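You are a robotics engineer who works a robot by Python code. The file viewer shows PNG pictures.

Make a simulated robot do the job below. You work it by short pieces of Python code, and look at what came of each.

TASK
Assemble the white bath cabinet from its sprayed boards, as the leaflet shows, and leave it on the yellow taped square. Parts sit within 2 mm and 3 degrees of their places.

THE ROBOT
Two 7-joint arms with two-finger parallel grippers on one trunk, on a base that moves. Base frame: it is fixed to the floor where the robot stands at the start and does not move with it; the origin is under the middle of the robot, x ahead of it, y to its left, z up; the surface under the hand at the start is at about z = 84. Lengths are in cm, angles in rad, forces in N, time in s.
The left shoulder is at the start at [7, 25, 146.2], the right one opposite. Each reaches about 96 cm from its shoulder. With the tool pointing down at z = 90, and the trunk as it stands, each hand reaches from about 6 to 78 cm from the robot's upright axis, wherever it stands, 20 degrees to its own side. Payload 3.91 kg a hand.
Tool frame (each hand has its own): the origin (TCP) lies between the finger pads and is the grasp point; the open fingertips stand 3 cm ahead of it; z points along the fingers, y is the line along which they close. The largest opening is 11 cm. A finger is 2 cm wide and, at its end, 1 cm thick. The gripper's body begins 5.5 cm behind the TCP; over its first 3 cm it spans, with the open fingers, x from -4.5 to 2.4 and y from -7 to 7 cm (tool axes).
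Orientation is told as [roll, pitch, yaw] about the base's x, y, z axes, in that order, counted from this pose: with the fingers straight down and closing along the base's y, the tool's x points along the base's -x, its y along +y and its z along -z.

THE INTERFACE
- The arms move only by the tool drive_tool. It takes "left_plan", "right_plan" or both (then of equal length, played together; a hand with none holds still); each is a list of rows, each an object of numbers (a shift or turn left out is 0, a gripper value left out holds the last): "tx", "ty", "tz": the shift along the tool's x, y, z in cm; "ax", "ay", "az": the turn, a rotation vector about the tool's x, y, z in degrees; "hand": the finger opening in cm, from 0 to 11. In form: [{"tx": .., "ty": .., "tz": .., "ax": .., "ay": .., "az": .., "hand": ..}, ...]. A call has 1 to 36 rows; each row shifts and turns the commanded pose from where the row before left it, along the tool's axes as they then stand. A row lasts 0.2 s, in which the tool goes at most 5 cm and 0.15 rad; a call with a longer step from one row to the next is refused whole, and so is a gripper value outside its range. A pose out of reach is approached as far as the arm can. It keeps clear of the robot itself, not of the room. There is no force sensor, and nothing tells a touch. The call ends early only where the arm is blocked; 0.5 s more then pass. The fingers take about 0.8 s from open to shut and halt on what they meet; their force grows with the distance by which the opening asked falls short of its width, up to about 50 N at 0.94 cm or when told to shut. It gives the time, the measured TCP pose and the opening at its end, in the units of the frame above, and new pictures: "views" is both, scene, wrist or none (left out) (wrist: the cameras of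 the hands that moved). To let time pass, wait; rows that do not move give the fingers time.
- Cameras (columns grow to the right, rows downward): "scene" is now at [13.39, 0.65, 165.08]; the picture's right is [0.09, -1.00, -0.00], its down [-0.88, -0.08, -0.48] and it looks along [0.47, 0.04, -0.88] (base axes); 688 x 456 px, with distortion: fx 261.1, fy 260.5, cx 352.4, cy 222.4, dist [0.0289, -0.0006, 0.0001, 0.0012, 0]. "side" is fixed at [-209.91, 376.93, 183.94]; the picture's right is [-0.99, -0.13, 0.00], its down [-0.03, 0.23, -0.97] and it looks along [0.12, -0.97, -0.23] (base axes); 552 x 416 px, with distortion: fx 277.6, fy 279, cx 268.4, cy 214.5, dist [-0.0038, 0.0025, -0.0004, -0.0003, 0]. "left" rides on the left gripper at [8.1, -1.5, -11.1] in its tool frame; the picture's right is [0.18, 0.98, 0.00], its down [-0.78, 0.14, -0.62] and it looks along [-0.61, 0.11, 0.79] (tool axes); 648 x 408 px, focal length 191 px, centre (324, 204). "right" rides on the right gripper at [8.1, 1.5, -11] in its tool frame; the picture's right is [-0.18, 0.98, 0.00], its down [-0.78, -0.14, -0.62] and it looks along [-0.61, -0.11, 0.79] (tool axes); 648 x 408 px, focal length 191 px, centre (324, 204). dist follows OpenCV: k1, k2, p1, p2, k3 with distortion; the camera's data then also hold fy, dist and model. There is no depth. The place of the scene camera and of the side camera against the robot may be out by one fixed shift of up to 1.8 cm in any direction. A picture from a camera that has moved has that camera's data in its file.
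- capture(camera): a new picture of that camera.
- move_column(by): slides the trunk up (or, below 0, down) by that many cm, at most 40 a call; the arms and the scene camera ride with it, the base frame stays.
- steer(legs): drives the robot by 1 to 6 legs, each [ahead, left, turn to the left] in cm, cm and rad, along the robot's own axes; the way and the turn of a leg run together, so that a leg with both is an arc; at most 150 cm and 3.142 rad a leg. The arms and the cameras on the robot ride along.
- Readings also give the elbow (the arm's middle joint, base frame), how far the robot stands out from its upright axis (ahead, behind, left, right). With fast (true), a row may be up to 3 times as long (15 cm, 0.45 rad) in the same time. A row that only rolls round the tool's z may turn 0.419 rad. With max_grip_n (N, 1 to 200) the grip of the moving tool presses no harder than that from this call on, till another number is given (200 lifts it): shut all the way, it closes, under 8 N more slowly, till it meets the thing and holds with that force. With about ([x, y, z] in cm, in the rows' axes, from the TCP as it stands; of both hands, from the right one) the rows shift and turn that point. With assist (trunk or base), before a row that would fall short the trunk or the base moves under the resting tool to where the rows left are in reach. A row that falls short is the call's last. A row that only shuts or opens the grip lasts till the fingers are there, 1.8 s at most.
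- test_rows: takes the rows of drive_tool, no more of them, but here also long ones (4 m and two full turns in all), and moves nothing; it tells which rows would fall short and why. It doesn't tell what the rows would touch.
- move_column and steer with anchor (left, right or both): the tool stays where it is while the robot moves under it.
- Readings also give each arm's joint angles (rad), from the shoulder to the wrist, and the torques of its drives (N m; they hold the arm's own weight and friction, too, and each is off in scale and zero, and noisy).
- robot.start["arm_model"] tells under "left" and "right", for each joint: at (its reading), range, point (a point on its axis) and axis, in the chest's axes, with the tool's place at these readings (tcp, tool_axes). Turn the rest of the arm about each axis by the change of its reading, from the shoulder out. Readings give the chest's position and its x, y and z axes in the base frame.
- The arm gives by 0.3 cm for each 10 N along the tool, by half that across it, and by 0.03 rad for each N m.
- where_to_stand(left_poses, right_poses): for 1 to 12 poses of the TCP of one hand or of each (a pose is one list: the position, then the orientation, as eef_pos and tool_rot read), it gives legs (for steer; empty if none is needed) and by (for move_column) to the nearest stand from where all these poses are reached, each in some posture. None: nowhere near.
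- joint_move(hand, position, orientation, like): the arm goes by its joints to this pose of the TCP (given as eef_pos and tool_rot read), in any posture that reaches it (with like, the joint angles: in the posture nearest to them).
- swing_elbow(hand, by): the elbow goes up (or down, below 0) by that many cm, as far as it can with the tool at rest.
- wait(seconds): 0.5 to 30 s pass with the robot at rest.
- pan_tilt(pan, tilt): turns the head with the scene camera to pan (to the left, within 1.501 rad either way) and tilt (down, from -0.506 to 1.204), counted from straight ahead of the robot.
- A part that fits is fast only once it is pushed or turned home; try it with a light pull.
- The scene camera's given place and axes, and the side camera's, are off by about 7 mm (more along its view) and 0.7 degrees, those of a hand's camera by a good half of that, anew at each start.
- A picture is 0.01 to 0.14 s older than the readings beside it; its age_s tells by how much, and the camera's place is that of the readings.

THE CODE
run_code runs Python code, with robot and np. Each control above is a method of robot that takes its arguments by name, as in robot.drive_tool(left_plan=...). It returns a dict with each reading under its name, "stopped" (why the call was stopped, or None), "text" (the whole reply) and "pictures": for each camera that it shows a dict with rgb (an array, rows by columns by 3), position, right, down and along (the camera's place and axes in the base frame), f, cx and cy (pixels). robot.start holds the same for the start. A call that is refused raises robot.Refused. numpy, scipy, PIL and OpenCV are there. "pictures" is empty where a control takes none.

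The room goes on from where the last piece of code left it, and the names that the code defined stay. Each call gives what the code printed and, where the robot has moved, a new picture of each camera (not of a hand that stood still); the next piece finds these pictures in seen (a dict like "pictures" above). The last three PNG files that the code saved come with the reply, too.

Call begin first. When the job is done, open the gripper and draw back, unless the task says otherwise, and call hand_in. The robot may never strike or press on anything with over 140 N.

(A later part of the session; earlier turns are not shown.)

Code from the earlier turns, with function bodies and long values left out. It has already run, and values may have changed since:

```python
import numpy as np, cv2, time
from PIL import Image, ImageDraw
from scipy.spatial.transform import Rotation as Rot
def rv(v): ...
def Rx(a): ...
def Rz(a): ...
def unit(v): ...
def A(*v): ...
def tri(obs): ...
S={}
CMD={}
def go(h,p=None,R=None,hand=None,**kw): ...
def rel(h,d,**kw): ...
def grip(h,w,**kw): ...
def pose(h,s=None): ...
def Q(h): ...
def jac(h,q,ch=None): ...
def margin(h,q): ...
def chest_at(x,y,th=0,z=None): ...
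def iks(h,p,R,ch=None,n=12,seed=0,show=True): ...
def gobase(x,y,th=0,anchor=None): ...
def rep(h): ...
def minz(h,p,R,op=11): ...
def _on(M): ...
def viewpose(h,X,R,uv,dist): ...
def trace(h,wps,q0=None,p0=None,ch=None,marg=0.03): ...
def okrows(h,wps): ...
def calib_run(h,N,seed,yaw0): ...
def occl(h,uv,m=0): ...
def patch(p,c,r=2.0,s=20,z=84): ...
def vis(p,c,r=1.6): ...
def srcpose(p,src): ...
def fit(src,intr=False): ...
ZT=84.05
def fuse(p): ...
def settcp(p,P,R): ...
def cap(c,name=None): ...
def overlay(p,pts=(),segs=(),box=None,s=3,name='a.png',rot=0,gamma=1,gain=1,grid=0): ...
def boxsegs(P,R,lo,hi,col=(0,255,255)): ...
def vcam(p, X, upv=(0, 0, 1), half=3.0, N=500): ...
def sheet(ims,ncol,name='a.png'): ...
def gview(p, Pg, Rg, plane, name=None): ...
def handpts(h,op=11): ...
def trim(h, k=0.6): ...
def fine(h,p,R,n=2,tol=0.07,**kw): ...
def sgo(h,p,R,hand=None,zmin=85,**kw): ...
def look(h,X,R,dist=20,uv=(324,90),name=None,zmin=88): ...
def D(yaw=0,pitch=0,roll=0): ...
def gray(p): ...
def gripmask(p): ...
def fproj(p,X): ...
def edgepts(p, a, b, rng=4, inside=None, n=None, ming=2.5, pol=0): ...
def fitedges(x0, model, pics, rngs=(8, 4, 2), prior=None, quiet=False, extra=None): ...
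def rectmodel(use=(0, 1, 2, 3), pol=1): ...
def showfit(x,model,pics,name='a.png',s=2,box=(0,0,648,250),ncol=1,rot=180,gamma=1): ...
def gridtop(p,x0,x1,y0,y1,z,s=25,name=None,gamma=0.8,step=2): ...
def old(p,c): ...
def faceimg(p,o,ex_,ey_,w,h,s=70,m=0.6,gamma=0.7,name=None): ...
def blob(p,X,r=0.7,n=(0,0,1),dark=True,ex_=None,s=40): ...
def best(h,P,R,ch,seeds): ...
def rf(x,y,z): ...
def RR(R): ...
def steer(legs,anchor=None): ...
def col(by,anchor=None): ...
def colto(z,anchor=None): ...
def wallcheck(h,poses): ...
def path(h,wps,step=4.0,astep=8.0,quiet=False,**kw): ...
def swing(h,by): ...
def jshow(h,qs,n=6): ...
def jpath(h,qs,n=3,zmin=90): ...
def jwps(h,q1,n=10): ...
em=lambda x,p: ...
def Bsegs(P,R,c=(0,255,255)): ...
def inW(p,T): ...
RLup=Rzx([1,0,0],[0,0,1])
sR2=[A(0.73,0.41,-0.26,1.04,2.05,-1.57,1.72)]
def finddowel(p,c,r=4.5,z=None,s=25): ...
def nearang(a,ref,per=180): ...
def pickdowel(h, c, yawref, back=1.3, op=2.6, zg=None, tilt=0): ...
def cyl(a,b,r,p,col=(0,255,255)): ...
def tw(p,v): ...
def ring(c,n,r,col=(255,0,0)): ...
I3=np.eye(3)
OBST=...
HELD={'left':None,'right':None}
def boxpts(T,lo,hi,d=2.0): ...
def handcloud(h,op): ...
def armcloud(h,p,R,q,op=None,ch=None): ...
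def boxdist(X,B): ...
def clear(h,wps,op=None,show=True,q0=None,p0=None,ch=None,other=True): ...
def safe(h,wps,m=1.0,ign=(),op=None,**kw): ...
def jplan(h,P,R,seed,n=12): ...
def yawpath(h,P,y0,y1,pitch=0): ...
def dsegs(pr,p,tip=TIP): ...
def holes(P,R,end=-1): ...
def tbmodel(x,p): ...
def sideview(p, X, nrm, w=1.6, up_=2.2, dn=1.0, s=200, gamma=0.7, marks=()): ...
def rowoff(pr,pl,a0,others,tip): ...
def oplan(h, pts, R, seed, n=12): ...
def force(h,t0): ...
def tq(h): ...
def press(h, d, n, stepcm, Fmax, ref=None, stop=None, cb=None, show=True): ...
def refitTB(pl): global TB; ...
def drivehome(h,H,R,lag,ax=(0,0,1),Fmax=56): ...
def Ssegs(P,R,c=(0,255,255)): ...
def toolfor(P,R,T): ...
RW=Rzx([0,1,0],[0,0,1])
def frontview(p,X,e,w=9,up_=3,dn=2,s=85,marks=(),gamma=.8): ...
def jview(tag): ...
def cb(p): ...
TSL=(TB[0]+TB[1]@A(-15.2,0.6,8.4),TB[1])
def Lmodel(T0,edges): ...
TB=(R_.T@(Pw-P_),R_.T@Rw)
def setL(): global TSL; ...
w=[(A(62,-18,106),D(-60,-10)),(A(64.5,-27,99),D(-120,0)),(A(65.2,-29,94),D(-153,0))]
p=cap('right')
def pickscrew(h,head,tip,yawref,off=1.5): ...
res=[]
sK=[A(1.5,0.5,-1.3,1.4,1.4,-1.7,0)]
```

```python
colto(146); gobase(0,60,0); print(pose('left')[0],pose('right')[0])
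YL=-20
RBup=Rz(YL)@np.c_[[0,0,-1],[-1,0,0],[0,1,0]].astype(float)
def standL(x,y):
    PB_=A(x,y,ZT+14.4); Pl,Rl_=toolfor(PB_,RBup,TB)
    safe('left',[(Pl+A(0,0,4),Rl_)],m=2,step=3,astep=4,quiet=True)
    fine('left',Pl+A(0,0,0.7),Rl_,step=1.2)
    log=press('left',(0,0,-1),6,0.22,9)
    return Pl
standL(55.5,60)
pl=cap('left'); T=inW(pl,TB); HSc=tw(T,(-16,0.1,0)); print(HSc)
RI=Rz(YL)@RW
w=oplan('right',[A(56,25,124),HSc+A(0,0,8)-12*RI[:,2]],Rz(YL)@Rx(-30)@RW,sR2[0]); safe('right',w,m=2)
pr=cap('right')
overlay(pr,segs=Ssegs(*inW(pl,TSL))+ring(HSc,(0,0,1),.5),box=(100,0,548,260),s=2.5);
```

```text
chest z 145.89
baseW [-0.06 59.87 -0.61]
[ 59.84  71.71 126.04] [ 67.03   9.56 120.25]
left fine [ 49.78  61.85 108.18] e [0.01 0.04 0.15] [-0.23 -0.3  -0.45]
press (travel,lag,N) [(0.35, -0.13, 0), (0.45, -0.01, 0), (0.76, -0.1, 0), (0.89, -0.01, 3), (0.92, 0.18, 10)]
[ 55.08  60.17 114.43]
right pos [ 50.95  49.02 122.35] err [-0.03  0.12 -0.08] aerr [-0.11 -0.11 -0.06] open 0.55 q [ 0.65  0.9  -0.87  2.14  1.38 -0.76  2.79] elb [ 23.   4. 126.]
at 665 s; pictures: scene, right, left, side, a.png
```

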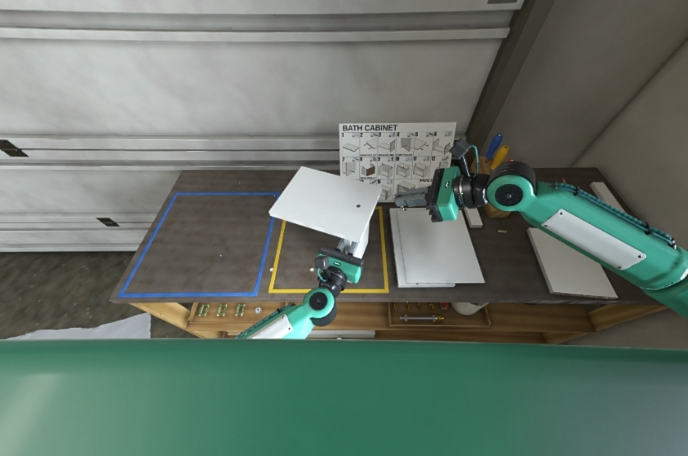

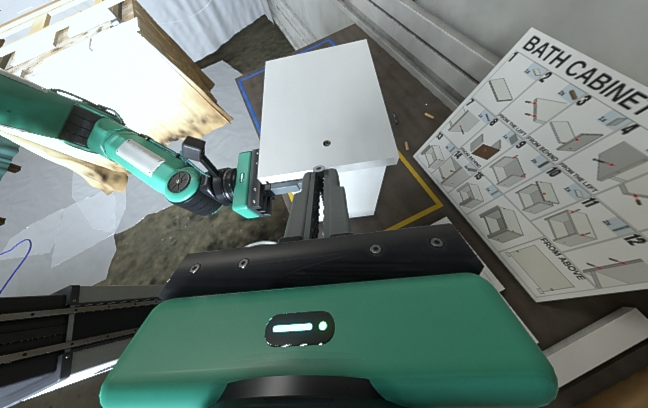

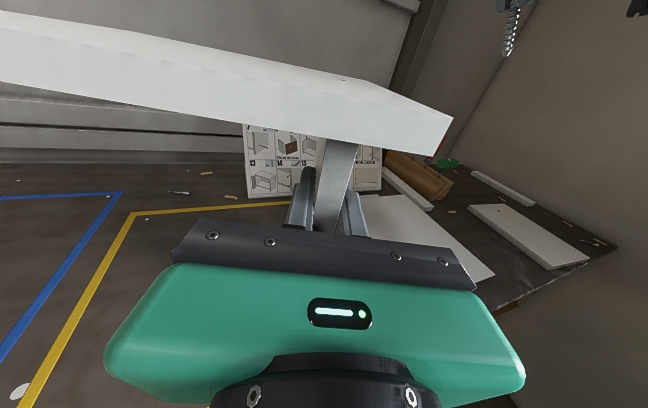

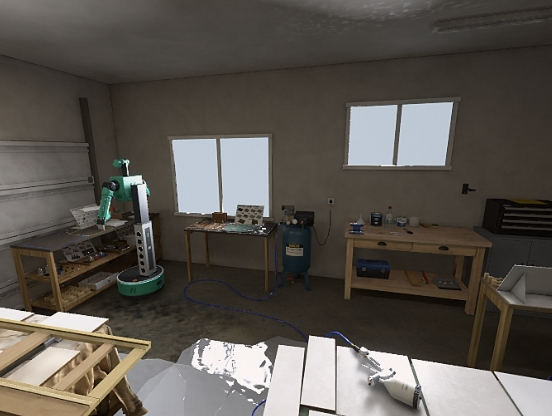

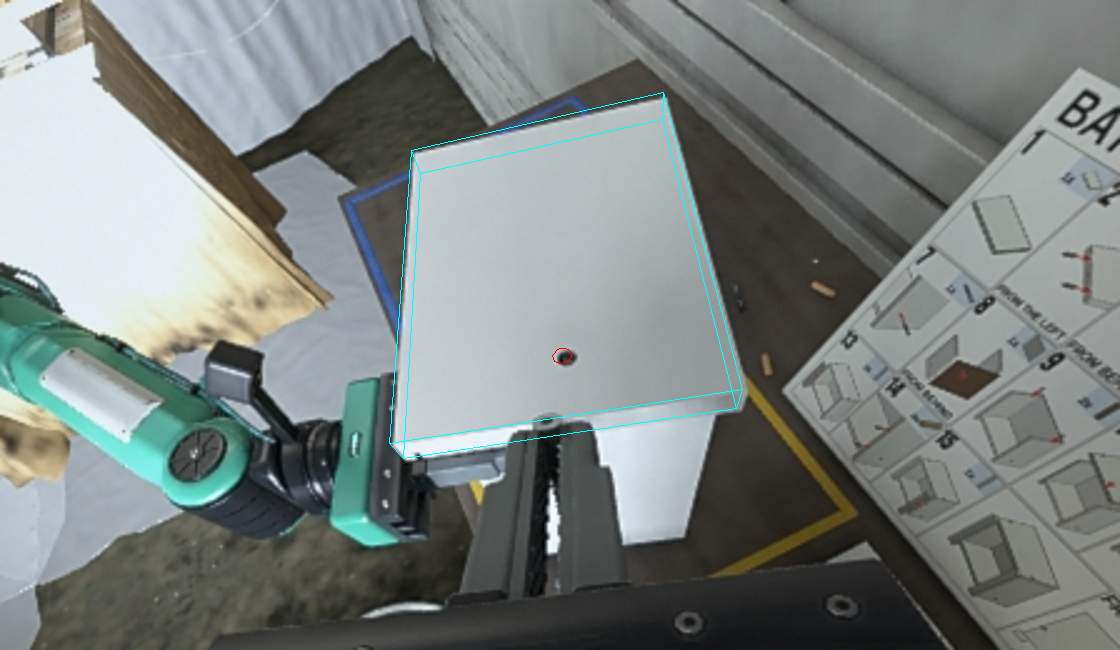

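```python
eTop=[((-16,-8.4,-3.82),(-16,-8.4,20.62)),((-16,9.6,-3.82),(-16,9.6,20.62)),((-16,-8.4,20.62),(-16,9.6,20.62)),((-14.4,-8.4,-3.82),(-14.4,-2,-3.82))]
eLeft=[((-14.4,9.6,-3.8),(-14.4,9.6,12)),((-16,9.6,-3.82),(-14.4,9.6,-3.82)),((-16,9.6,-3.82),(-16,-8.4,-3.82)),((-16,-8.4,-3.8),(-16,-8.4,20))]
def fitL(pl,pr=None,edgesR=eTop):
    global TB
    m=Lmodel(lambda:inW(pl,TB),{'left':eLeft,'right':edgesR}); x=fitedges(np.zeros(6),m,[pl]+([pr] if pr else []),rngs=(5,3,2),prior=[.3,.3,.3,1,1,1]); print(fitedges.info)
    Pw,Rw=inW(pl,TB); Pw=Pw+x[:3]; Rw=rv(x[3:6])@Rw; P_,R_=pl['tcp']; TB=(R_.T@(Pw-P_),R_.T@Rw); setL()
    print('tilt',np.degrees(Rot.from_matrix(Rw@RBup.T).as_rotvec()))
fitL(pl,pr); T=inW(pl,TB); HSc=tw(T,(-16,0.1,0)); c,d=blob(pr,HSc,0.8); print(HSc,c,d)
TIP=A(-3.5,0,2.8); row=Rz(YL)@A(1,0,0); e_=np.cross(row,[0,0,1])
safe('right',[(HSc+A(0,0,3)-RI@TIP,RI)],m=1.5,astep=6)
pr=fine('right',HSc+A(0,0,0.6)-RI@TIP,RI,step=1.2); pl=cap('left'); T=inW(pl,TB)
sheet([sideview(pl,tw(T,(-16,0.1,0)),row,up_=3.6,dn=.6,s=150),overlay(pr,segs=Ssegs(*inW(pl,TSL)),box=(200,100,440,250),s=4,name=None)],2)
```

```text
fit [0.092, -0.396, -0.039, -0.366, 0.042, 0.202] n 332 med 0.17
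[(0, 0, 39, 0.15), (0, 1, 6, 0.16), (0, 2, 45, -0.17), (0, 3, 59, 0.07), (1, 0, 61, -0.24), (1, 1, 61, 0.07), (1, 2, 45, -0.2), (1, 3, 16, -0.53)]
tilt [-0.43 -0.4  -0.37]
[ 55.19  59.88 114.39] [ 55.25  59.91 114.39] 0.9816736628948677
right pos [ 54.15  57.3  120.68] err [-0.08  0.06 -0.21] aerr [ 0.07  0.26 -0.05] open 0.55 q [ 0.4   0.58 -0.74  1.91  1.84 -0.46  2.04] elb [ 21.  14. 115.]
right fine [ 54.27  57.25 118.49] e [ 0.04  0.01 -0.  ] [ 0.04 -0.25 -0.07]
at 669 s; pictures: scene, right, side, a.png
```

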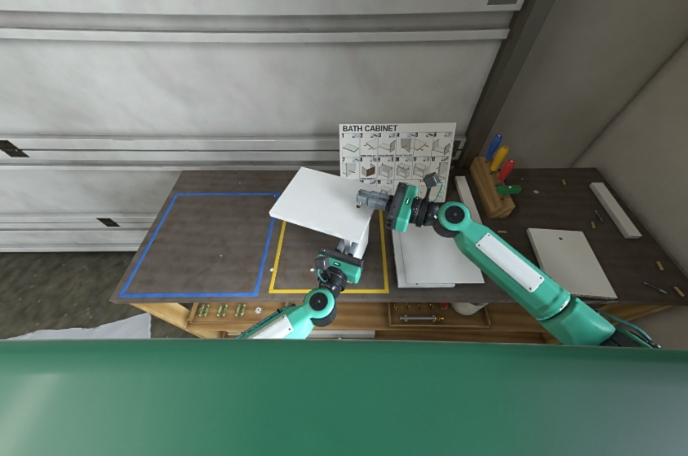

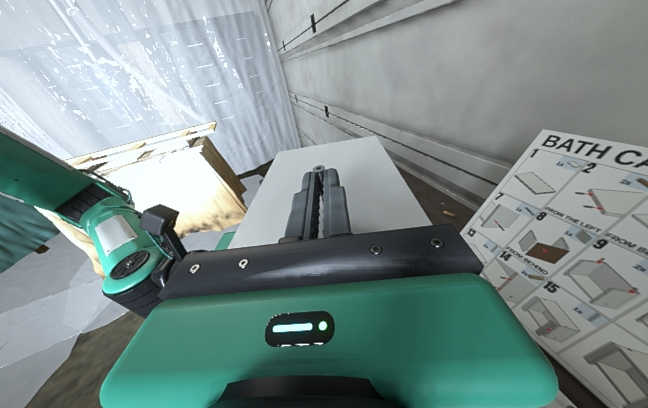

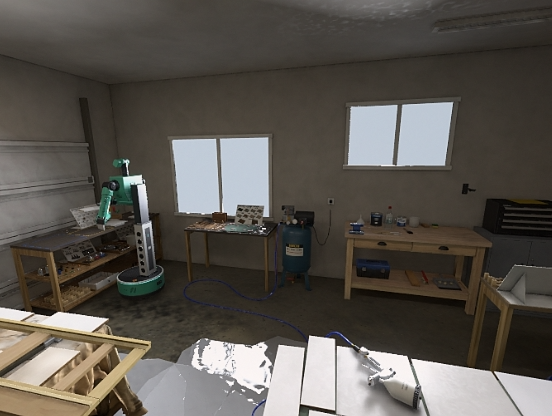

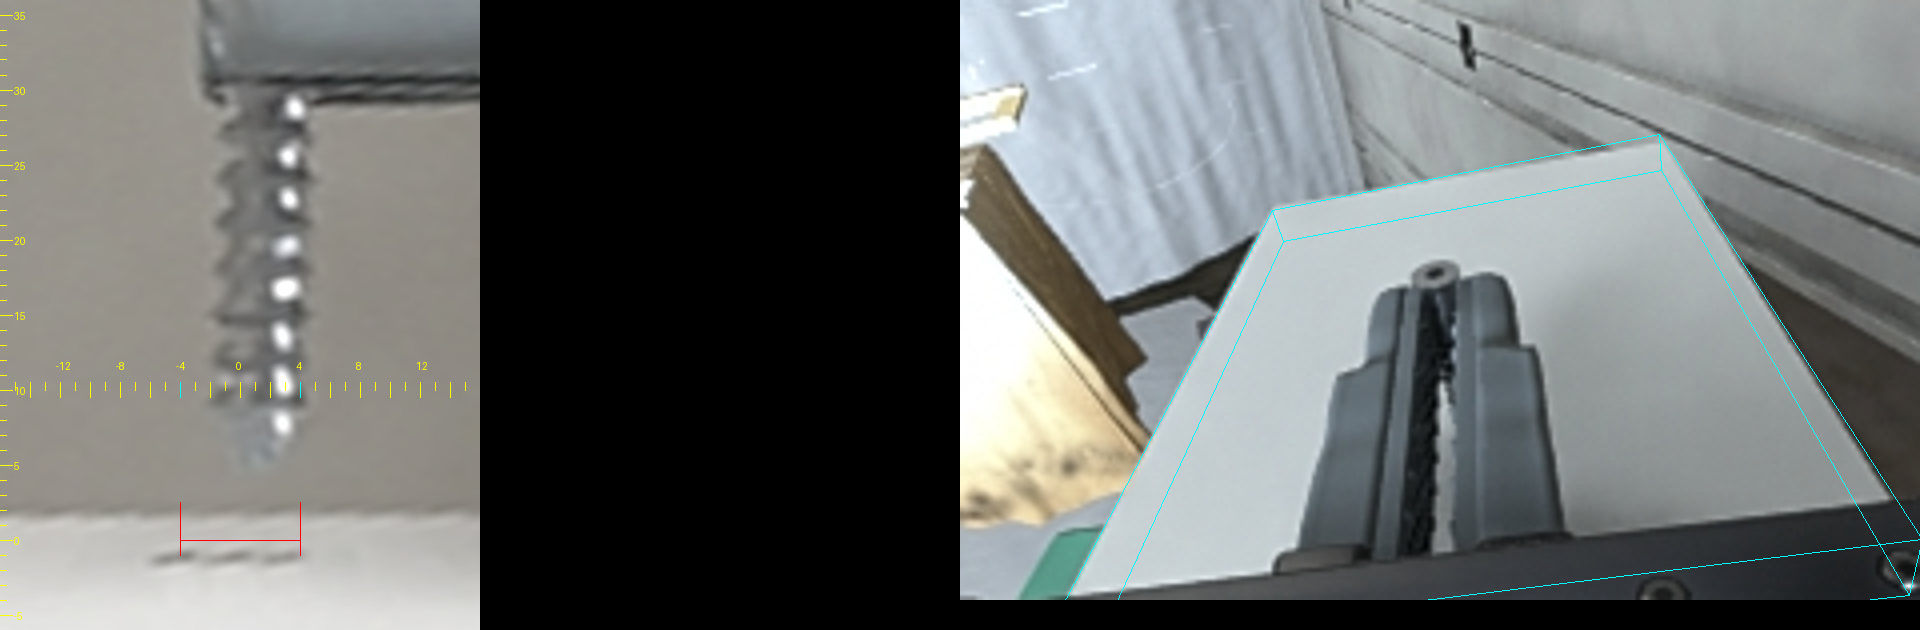

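```python
rel('right',-0.19*e_+A(0,0,-0.3),quiet=True)
def sv(p=None):
    pl=cap('left'); return sideview(pl,tw(inW(pl,TB),(-16,0.1,0)),row,w=1.2,up_=4.2,dn=.4,s=80)
ims=[sv()]
log=press('right',(0,0,-1),9,0.3,7,cb=lambda p:ims.append(sv()))
sheet(ims,10)
```

```text
press (travel,lag,N) [(0.22, 0.08, 0), (0.48, 0.12, 0), (1.04, -0.14, 0), (1.25, -0.05, -1), (1.52, -0.02, 1), (1.71, 0.09, 1), (2.05, 0.05, 0), (2.18, 0.22, 7)]
at 675 s; pictures: scene, right, left, side, a.png
```

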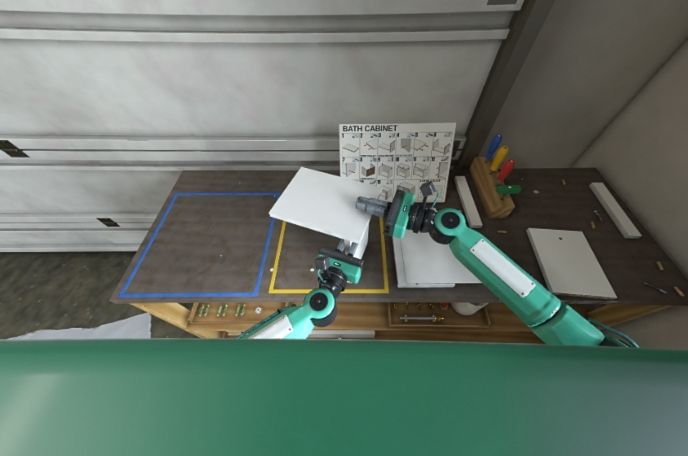

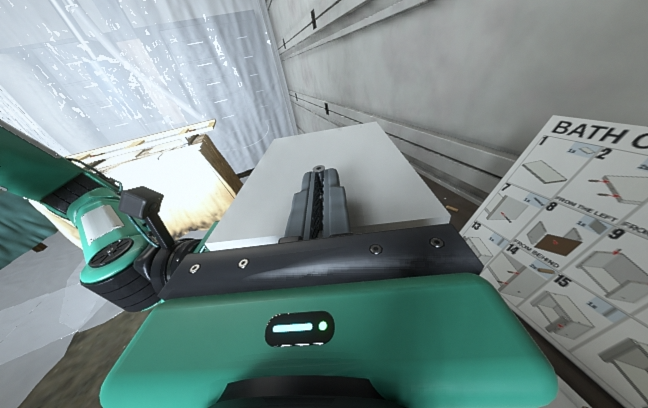

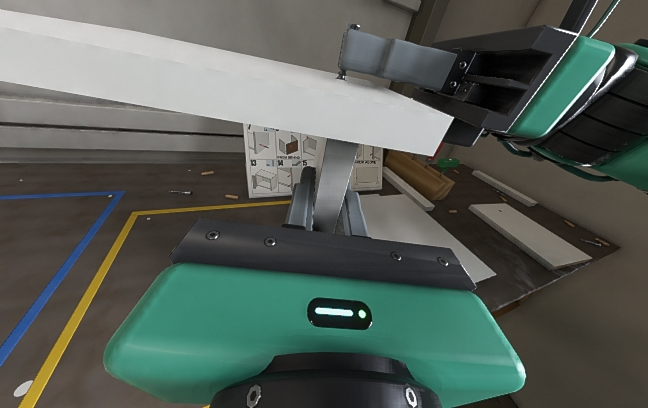

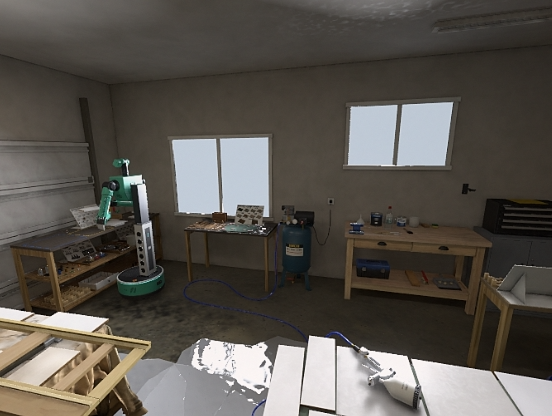

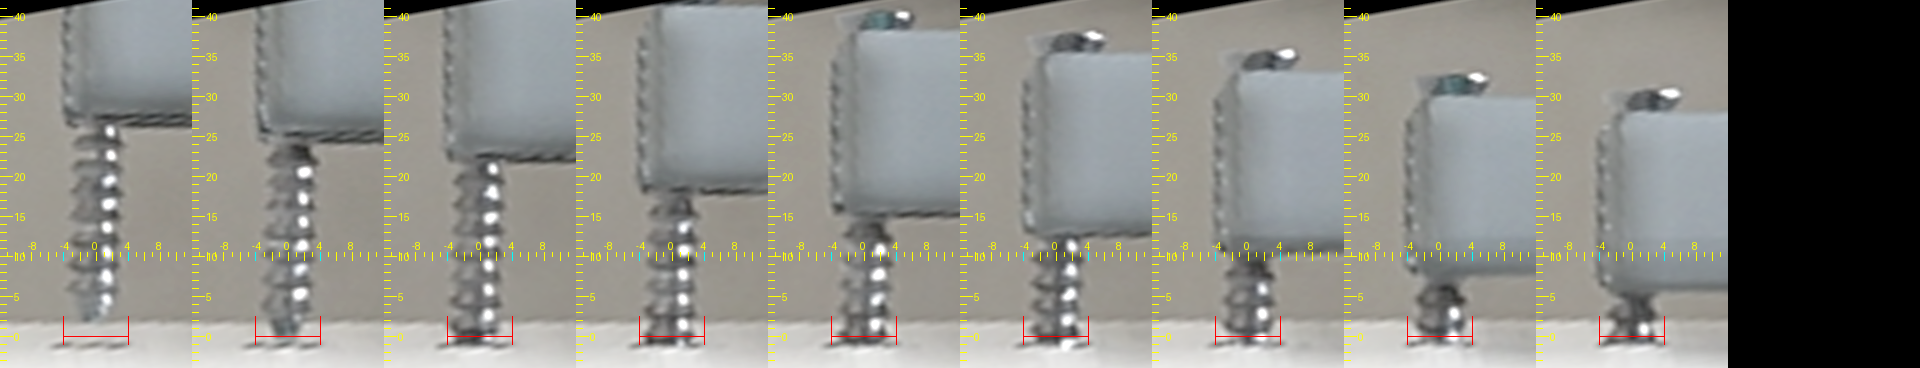

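```python
rel('right',A(0,0,0.12),quiet=True); grip('right',2.6)
ims=[sv()]
go('right',CMD['right'][0]-5*RI[:,2]+A(0,0,2),RI,step=1.5,quiet=True); ims.append(sv())
pr=cap('right'); ims.append(Image.fromarray(vcam(pr,HSc+A(0,0,2),half=2.3,N=368)['rgb']))
sheet(ims,3)
safe('right',[(A(52,35,124),RI)],quiet=True)
w=oplan('right',[A(56,22,124)],D(0,-30),A(1.3,0.9,-1.3,1.7,1.0,-1.3,0.8)); safe('right',w,m=2); grip('right',11)
```

```text
right opening 2.66
right pos [ 56.03  22.07 124.01] err [0.03 0.07 0.01] aerr [-0.15 -0.31 -0.01] open 2.66 q [ 0.66  1.14 -0.64  2.1   0.95 -1.41  0.74] elb [ 18.  -1. 133.]
right opening 11.03
at 686 s; pictures: scene, right, left, side, a.png
```

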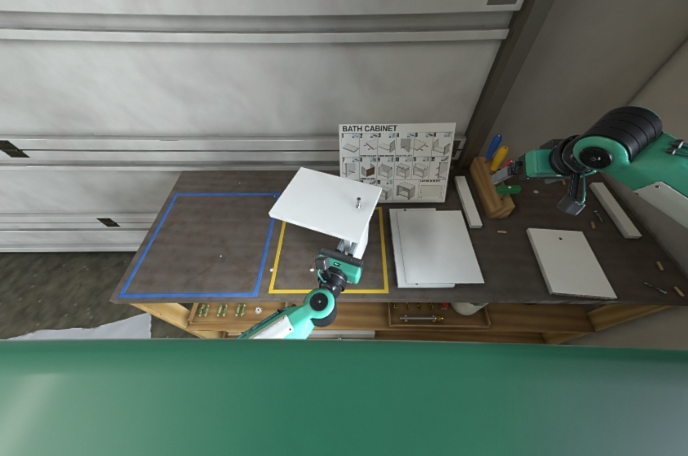

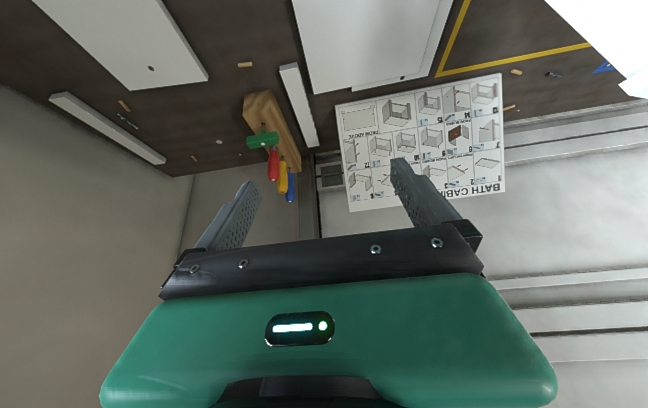

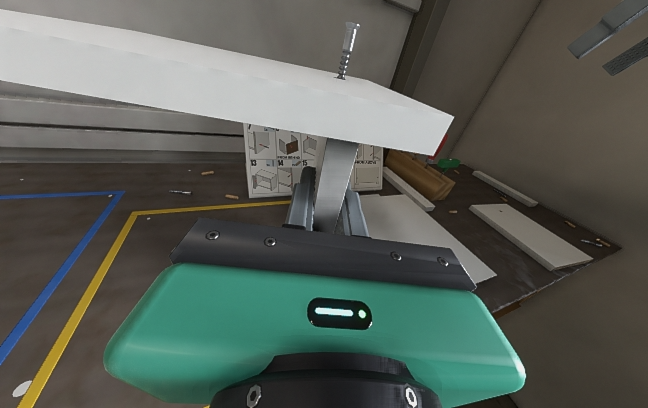

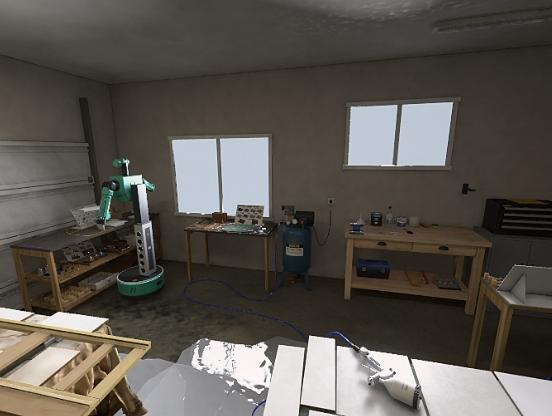

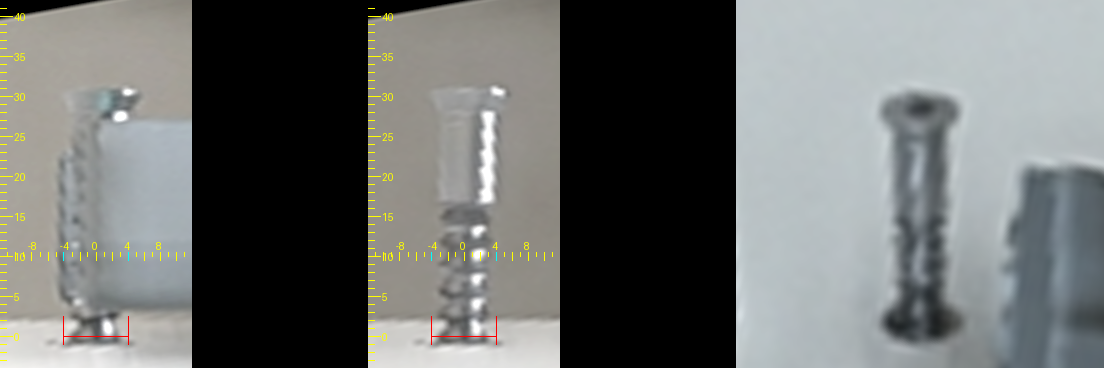

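```python
PLs=CMD['left']
rel('left',A(0,0,1.5),step=0.5,quiet=True)
r=col(-13,'left'); gobase(6,55,0,'left'); rep('left'); rep('right')
KP=[]
for R,d in [(D(0,-35),24),(D(-45,-35),24),(D(60,-45),24)]:
    w=[(viewpose('right',(78,7.5,95),R,(324,60),d),R)]
    try: safe('right',w,m=2,quiet=True); KP.append(cap('right'))
    except RuntimeError: pass
KV=[vcam(p,A(79,7.5,97),half=10,N=640) for p in KP]
sheet([overlay(v,s=1,name=None,grid=40) for v in KV],3)
```

```text
chest z 132.82
baseW [ 6.58 55.05 -1.07]
left pos [ 49.72  61.74 108.32] err [0. 0. 0.] aerr [0. 0. 0.] open 1.57 q [ 0.05  0.6  -0.94  2.38  2.26  0.85  1.15] elb [ 16. 101.  99.]
right pos [ 61.72  16.86 111.  ] err [0. 0. 0.] aerr [0. 0. 0.] open 11.03 q [ 0.66  1.14 -0.64  2.1   0.95 -1.4   0.74] elb [ 24.  -6. 120.]
UNSAFE {'tools': 1.7} every row is in reach
at 696 s; pictures: scene, right, left, side, a.png
```

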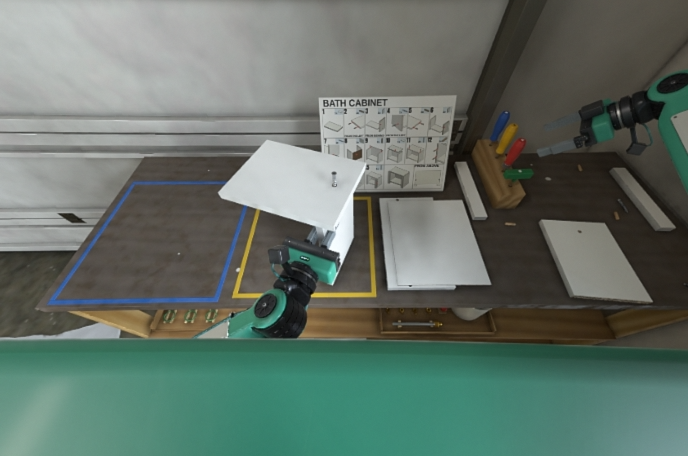

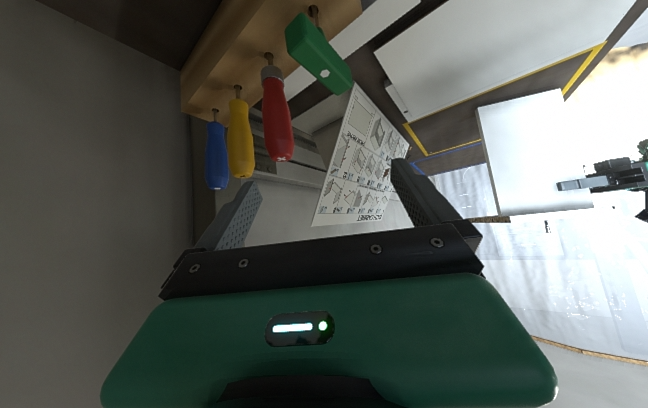

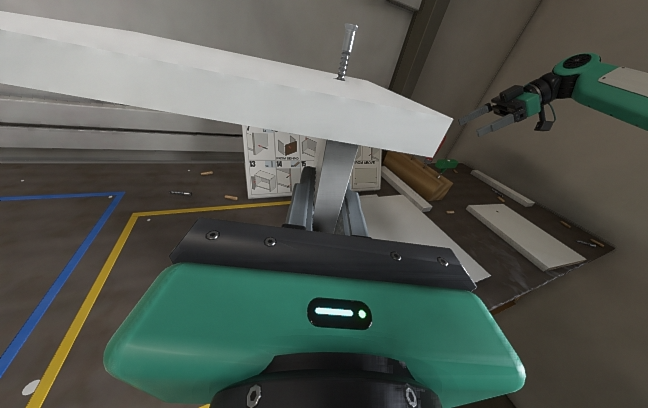

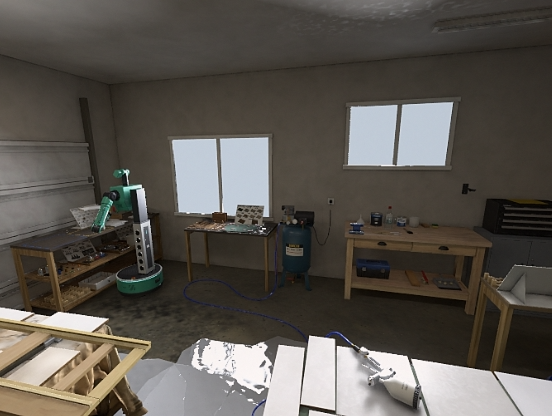

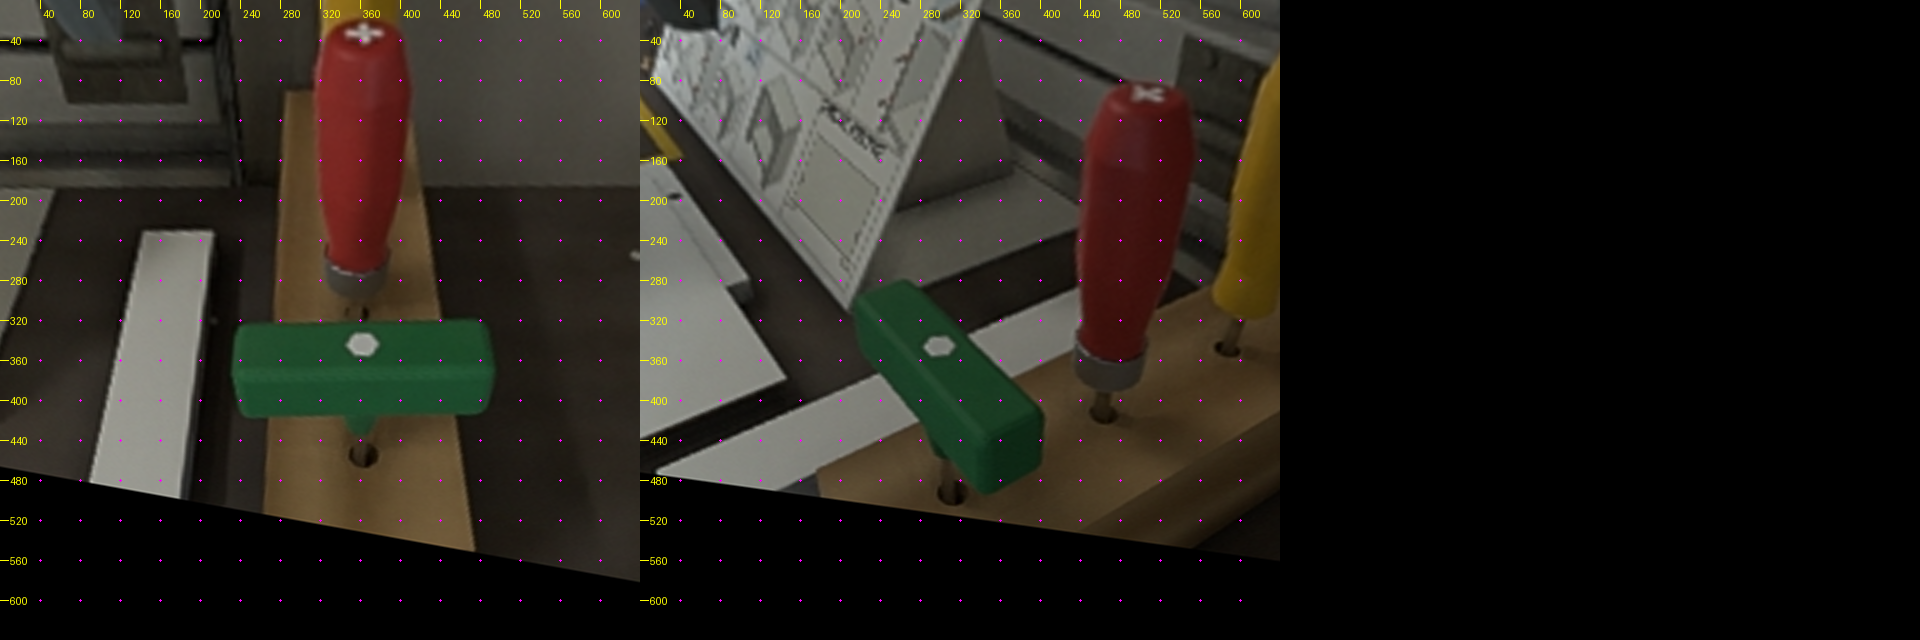

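```python
mk,e=tri([(KV[0],(361.5,344)),(KV[1],(299,345.5))]); print('mark',mk,e)
hl,e=tri([(KV[0],(362.5,455)),(KV[1],(311.5,492))]); print('hole',hl,e)
print('red',tri([(KV[0],(363,33)),(KV[1],(508,93))]), tri([(KV[0],(356,313)),(KV[1],(463,413))]))
sheet([gridtop(p,72,82,1,12,mk[2],55,step=1) for p in KP]+[sideview(KP[0],hl,(1,0,0),w=5,up_=7,dn=1,s=68)],3)
```

```text
mark [77.52  6.27 97.58] [0.02 0.02]
hole [77.68  5.94 90.98] [0.02 0.02]
red (array([ 84.32,   6.22, 103.6 ]), array([0.02, 0.02])) (array([84.54,  5.94, 90.98]), array([0.03, 0.03]))
at 696 s; pictures: none, as the robot has not moved
```

```python
lib15=r'''
def sheet(ims,ncol,name='a.png'):
    ims=[np.asarray(i) for i in ims]; rows=[]
    for i in range(0,len(ims),ncol):
        r=ims[i:i+ncol]; H=max(a.shape[0] for a in r); rows.append(np.hstack([np.pad(a,((0,H-a.shape[0]),(0,0))+((0,0),)*(a.ndim-2)) for a in r]))
    W_=max(a.shape[1] for a in rows)
    im=Image.fromarray(np.vstack([np.pad(a,((0,0),(0,W_-a.shape[1]))+((0,0),)*(a.ndim-2)) for a in rows]))
    if max(im.size)>1990: k=1990/max(im.size); im=im.resize((int(im.width*k),int(im.height*k)),Image.LANCZOS); print('sheet scaled',round(k,3))
    im.save(name)
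'''
open('lib15.py','w').write(lib15); exec(lib15)
OBST['tools']=(A(0,0,0),I3,A(83.0,4.5,91),A(99.5,7.8,103.7)); OBST['block']=(A(0,0,0),I3,A(74,2.7,84),A(101.5,9.3,91)); OBST['key']=(A(0,0,0),I3,A(76.4,2.6,91),A(78.7,9.9,97.7))
KHOLE=hl; KMARK=mk
Rk=D(0,0)
safe('right',[(A(74,4,110),D(20,-15)),(A(77,6.3,107.5),Rk)],m=1.5); p=fine('right',A(77.5,6.27,104),Rk,step=1.5,n=1)
sheet([gridtop(p,72,82,0,12.5,97.58,55,step=1),gridtop(KP[0],72,82,0,12.5,97.58,55,step=1),sideview(KP[0],hl+A(-.15,0,0),(1,0,0),w=4.5,up_=7.5,dn=1,s=65)],3)
```

```text
right pos [ 77.22   6.35 107.69] err [0.22 0.05 0.19] aerr [0.11 0.11 0.08] open 11.03 q [ 1.13  0.75 -0.85  1.06  1.09 -1.75  0.13] elb [ 40.   3. 121.]
right fine [ 77.6    6.19 104.04] e [ 0.1  -0.08  0.04] [ 0.07  0.   -0.18]
at 701 s; pictures: scene, right, side, a.png
```

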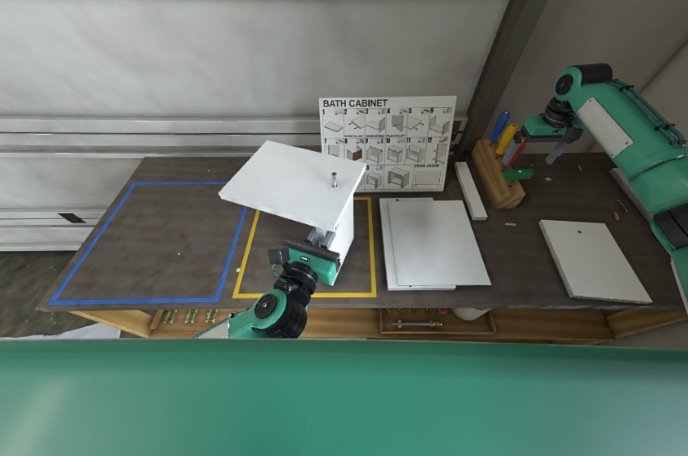

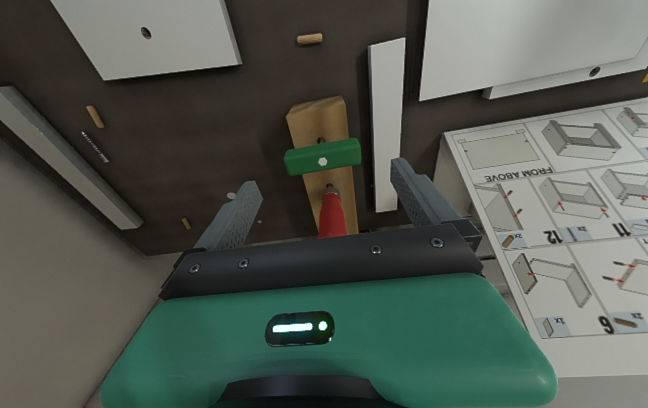

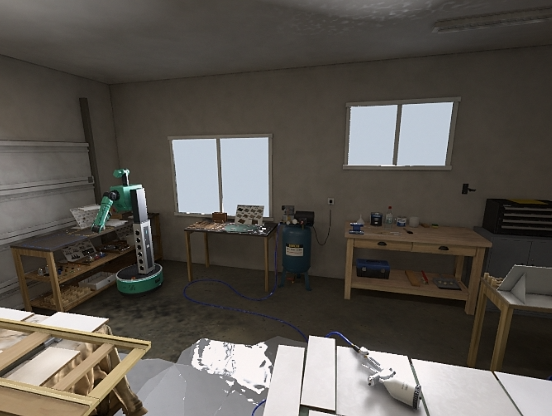

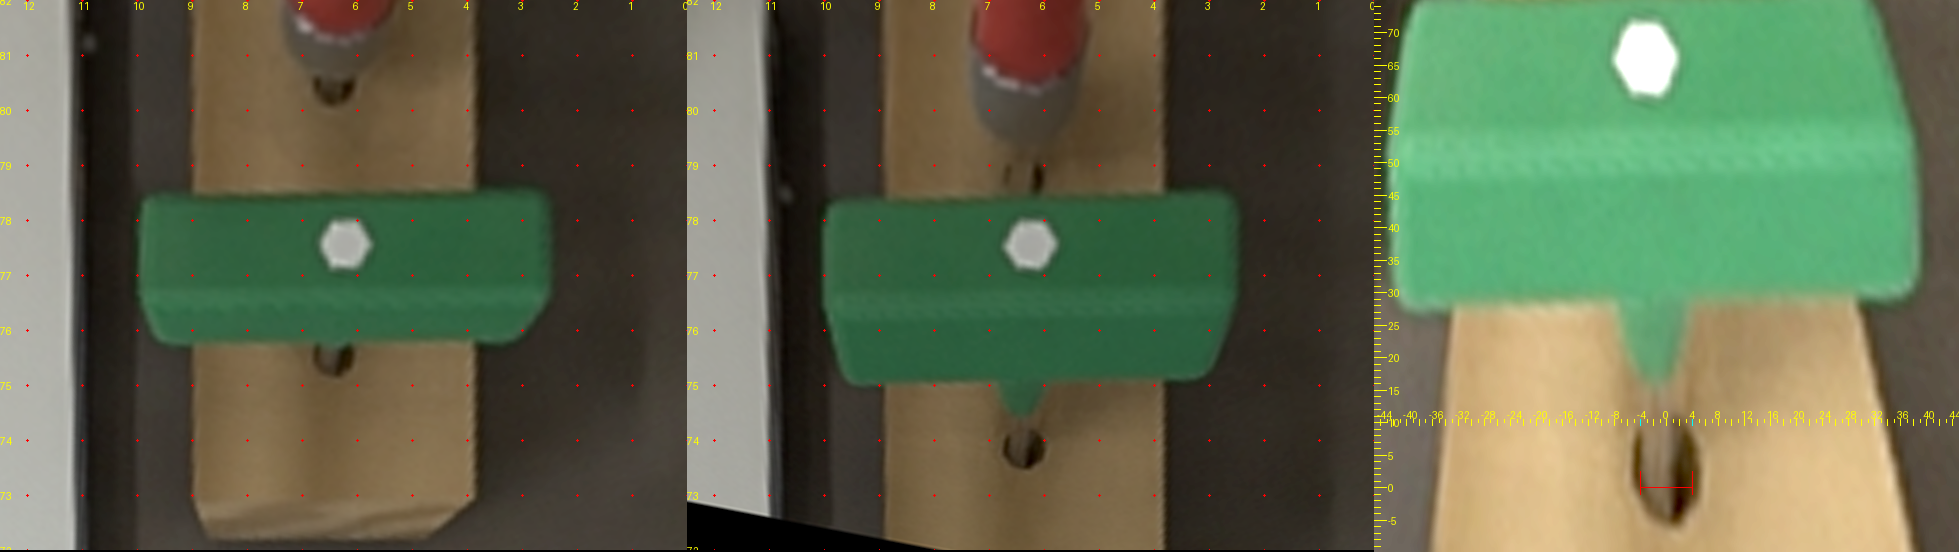

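```python
Rk=D(1,-0.7,-1.2); PK=A(77.55,6.24,97.58)-0.6*Rk[:,2]
go('right',PK+A(0,0,3.5),Rk,hand=9.5,step=1.5,quiet=True); p=fine('right',PK,Rk,step=1,n=1); rep('right')
c,d=blob(p,KMARK,0.8,dark=False); print('mark',c, Rk.T@(c-p['tcp'][0]))
assert np.linalg.norm(c-KMARK)<0.5
grip('right',0); PKEY=(cap('right')['tcp'])
go('right',PK+A(0,0,4),D(1,-0.7,0),step=0.7); go('right',PK+A(0,0,9.5),D(1,-0.7,0),step=1.5); p=cap('right')
P_,R_=p['tcp']
overlay(p,pts=[tw(p,(0,0,z)) for z in(0.6,8,10,12,14)],box=(220,40,420,220),s=4,gamma=.7);
```

```text
right fine [77.52  6.18 98.27] e [-0.02 -0.07  0.09] [-0.41  0.11  0.18]
right pos [77.49  6.23 98.28] err [-0.05 -0.02  0.1 ] aerr [-0.41  0.18  0.15] open 9.5 q [ 1.04  0.71 -0.9   0.97  1.05 -1.57  0.09] elb [ 40.   5. 118.]
mark [77.51  6.24 97.58] [0.02 0.08 0.69]
right opening 7.49
right pos [ 77.78   6.21 102.4 ] err [ 0.24 -0.05  0.22] aerr [-0.58  0.29  0.05] open 7.49 q [ 1.08  0.72 -0.88  1.    1.07 -1.65  0.09] elb [ 40.   4. 119.]
right pos [ 77.79   6.29 107.8 ] err [0.25 0.04 0.12] aerr [ 0.   -0.04 -0.06] open 7.49 q [ 1.16  0.75 -0.88  1.04  1.1  -1.73  0.12] elb [ 41.   3. 122.]
at 707 s; pictures: scene, right, side, a.png
```

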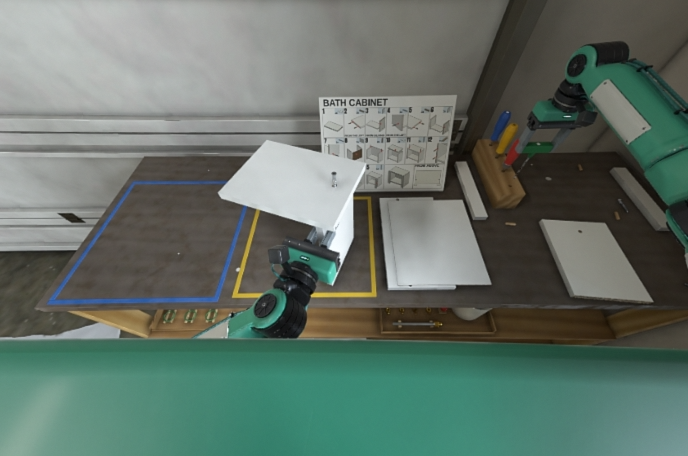

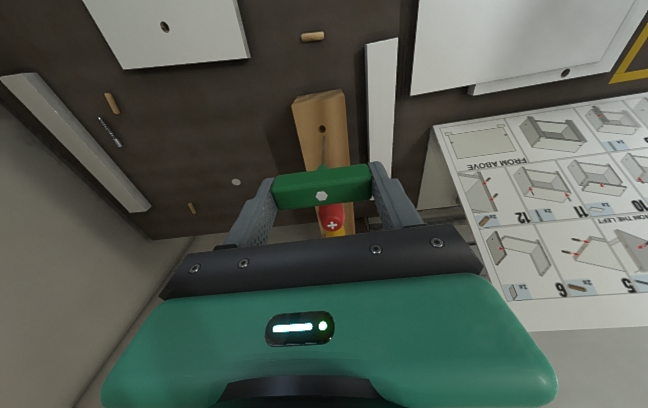

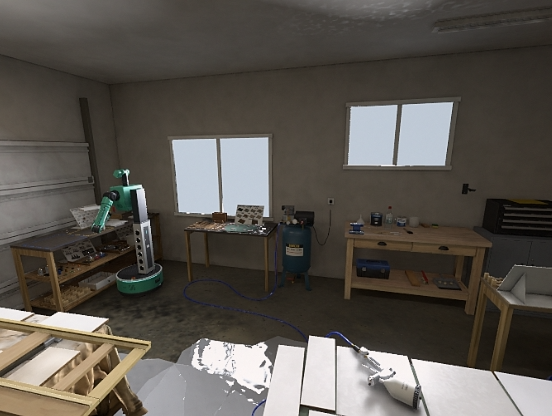

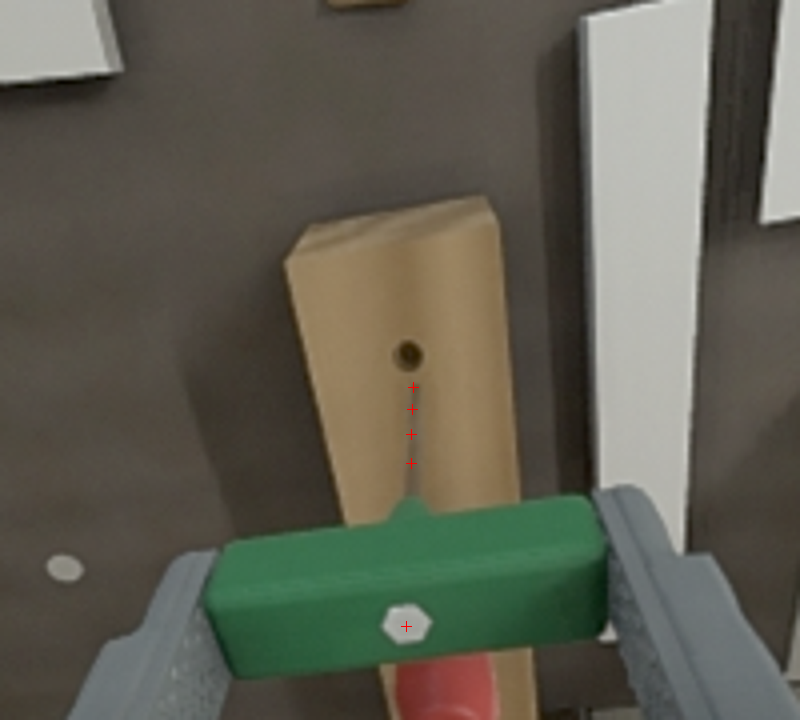

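```python
del OBST['key']
HELD['right']=np.array([(0,0,z) for z in np.arange(1,14.1,1.0)]+[(0,y,1.6) for y in(-3,3)],float)
safe('right',[(A(72,8,112),D(0,-5)),(A(62,18,118),D(0,-10))],m=1.5,quiet=True)
gobase(1,60,0,'left'); col(15,'left'); rep('left'); rep('right')
standL(55.5,60)
pl=cap('left'); fitL(pl); T=inW(pl,TB); HSc=tw(T,(-16,0.1,0)); print(HSc)
KT=A(0,0,13.7); Xc=HSc+2.2*e_
w=[(A(56,40,134),D(30)),(Xc+A(0,0,6)+A(0,0,13.7),D(60)),(Xc+A(0,0,1.2)+A(0,0,13.7),D(60))]; clear('right',w); safe('right',w,m=0.5)
pl=cap('left'); pr=cap('right')
sheet([sideview(pl,tw(inW(pl,TB),(-16,0.1,0)),row,w=3.2,up_=4.2,dn=.4,s=130),overlay(pr,box=(260,90,390,200),s=5.4,name=None,gamma=1.2)],2)
```

```text
baseW [ 0.41 59.78  0.02]
chest z 147.79
left pos [ 49.64  61.68 107.96] err [0. 0. 0.] aerr [0. 0. 0.] open 1.57 q [ 0.04  0.38 -0.94  1.87  1.85  0.62  1.55] elb [ 10.  99. 110.]
right pos [ 57.57  23.95 132.97] err [0. 0. 0.] aerr [0. 0. 0.] open 7.49 q [ 1.05  1.02 -0.79  1.92  1.3  -1.83  0.71] elb [ 28.   2. 138.]
left fine [ 49.67  62.18 108.11] e [-0.    0.02  0.03] [ 0.1  -0.13 -0.03]
press (travel,lag,N) [(0.2, 0.02, 1), (0.38, 0.06, 1), (0.59, 0.07, 4), (0.61, 0.27, 6), (0.69, 0.41, 12)]
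fit [-0.417, 0.254, -0.311, 0.414, 1.288, -0.152] n 149 med 0.02
[(0, 0, 39, 0.0), (0, 1, 6, -0.02), (0, 2, 45, 0.01), (0, 3, 59, -0.0)]
tilt [ 0.03 -0.01 -0.2 ]
[ 55.04  60.3  114.33]
clear {} ikerr 0.00 marg 0.03 q [ 1.26  0.31 -1.18  1.76  1.32 -1.9   0.3 ]
right pos [ 54.04  58.1  129.04] err [-0.25 -0.12 -0.19] aerr [-0.38  0.02  0.3 ] open 7.49 q [ 1.48  0.38 -1.46  1.78  1.5  -1.67  0.35] elb [ 45.  22. 145.]
at 724 s; pictures: scene, right, left, side, a.png
```

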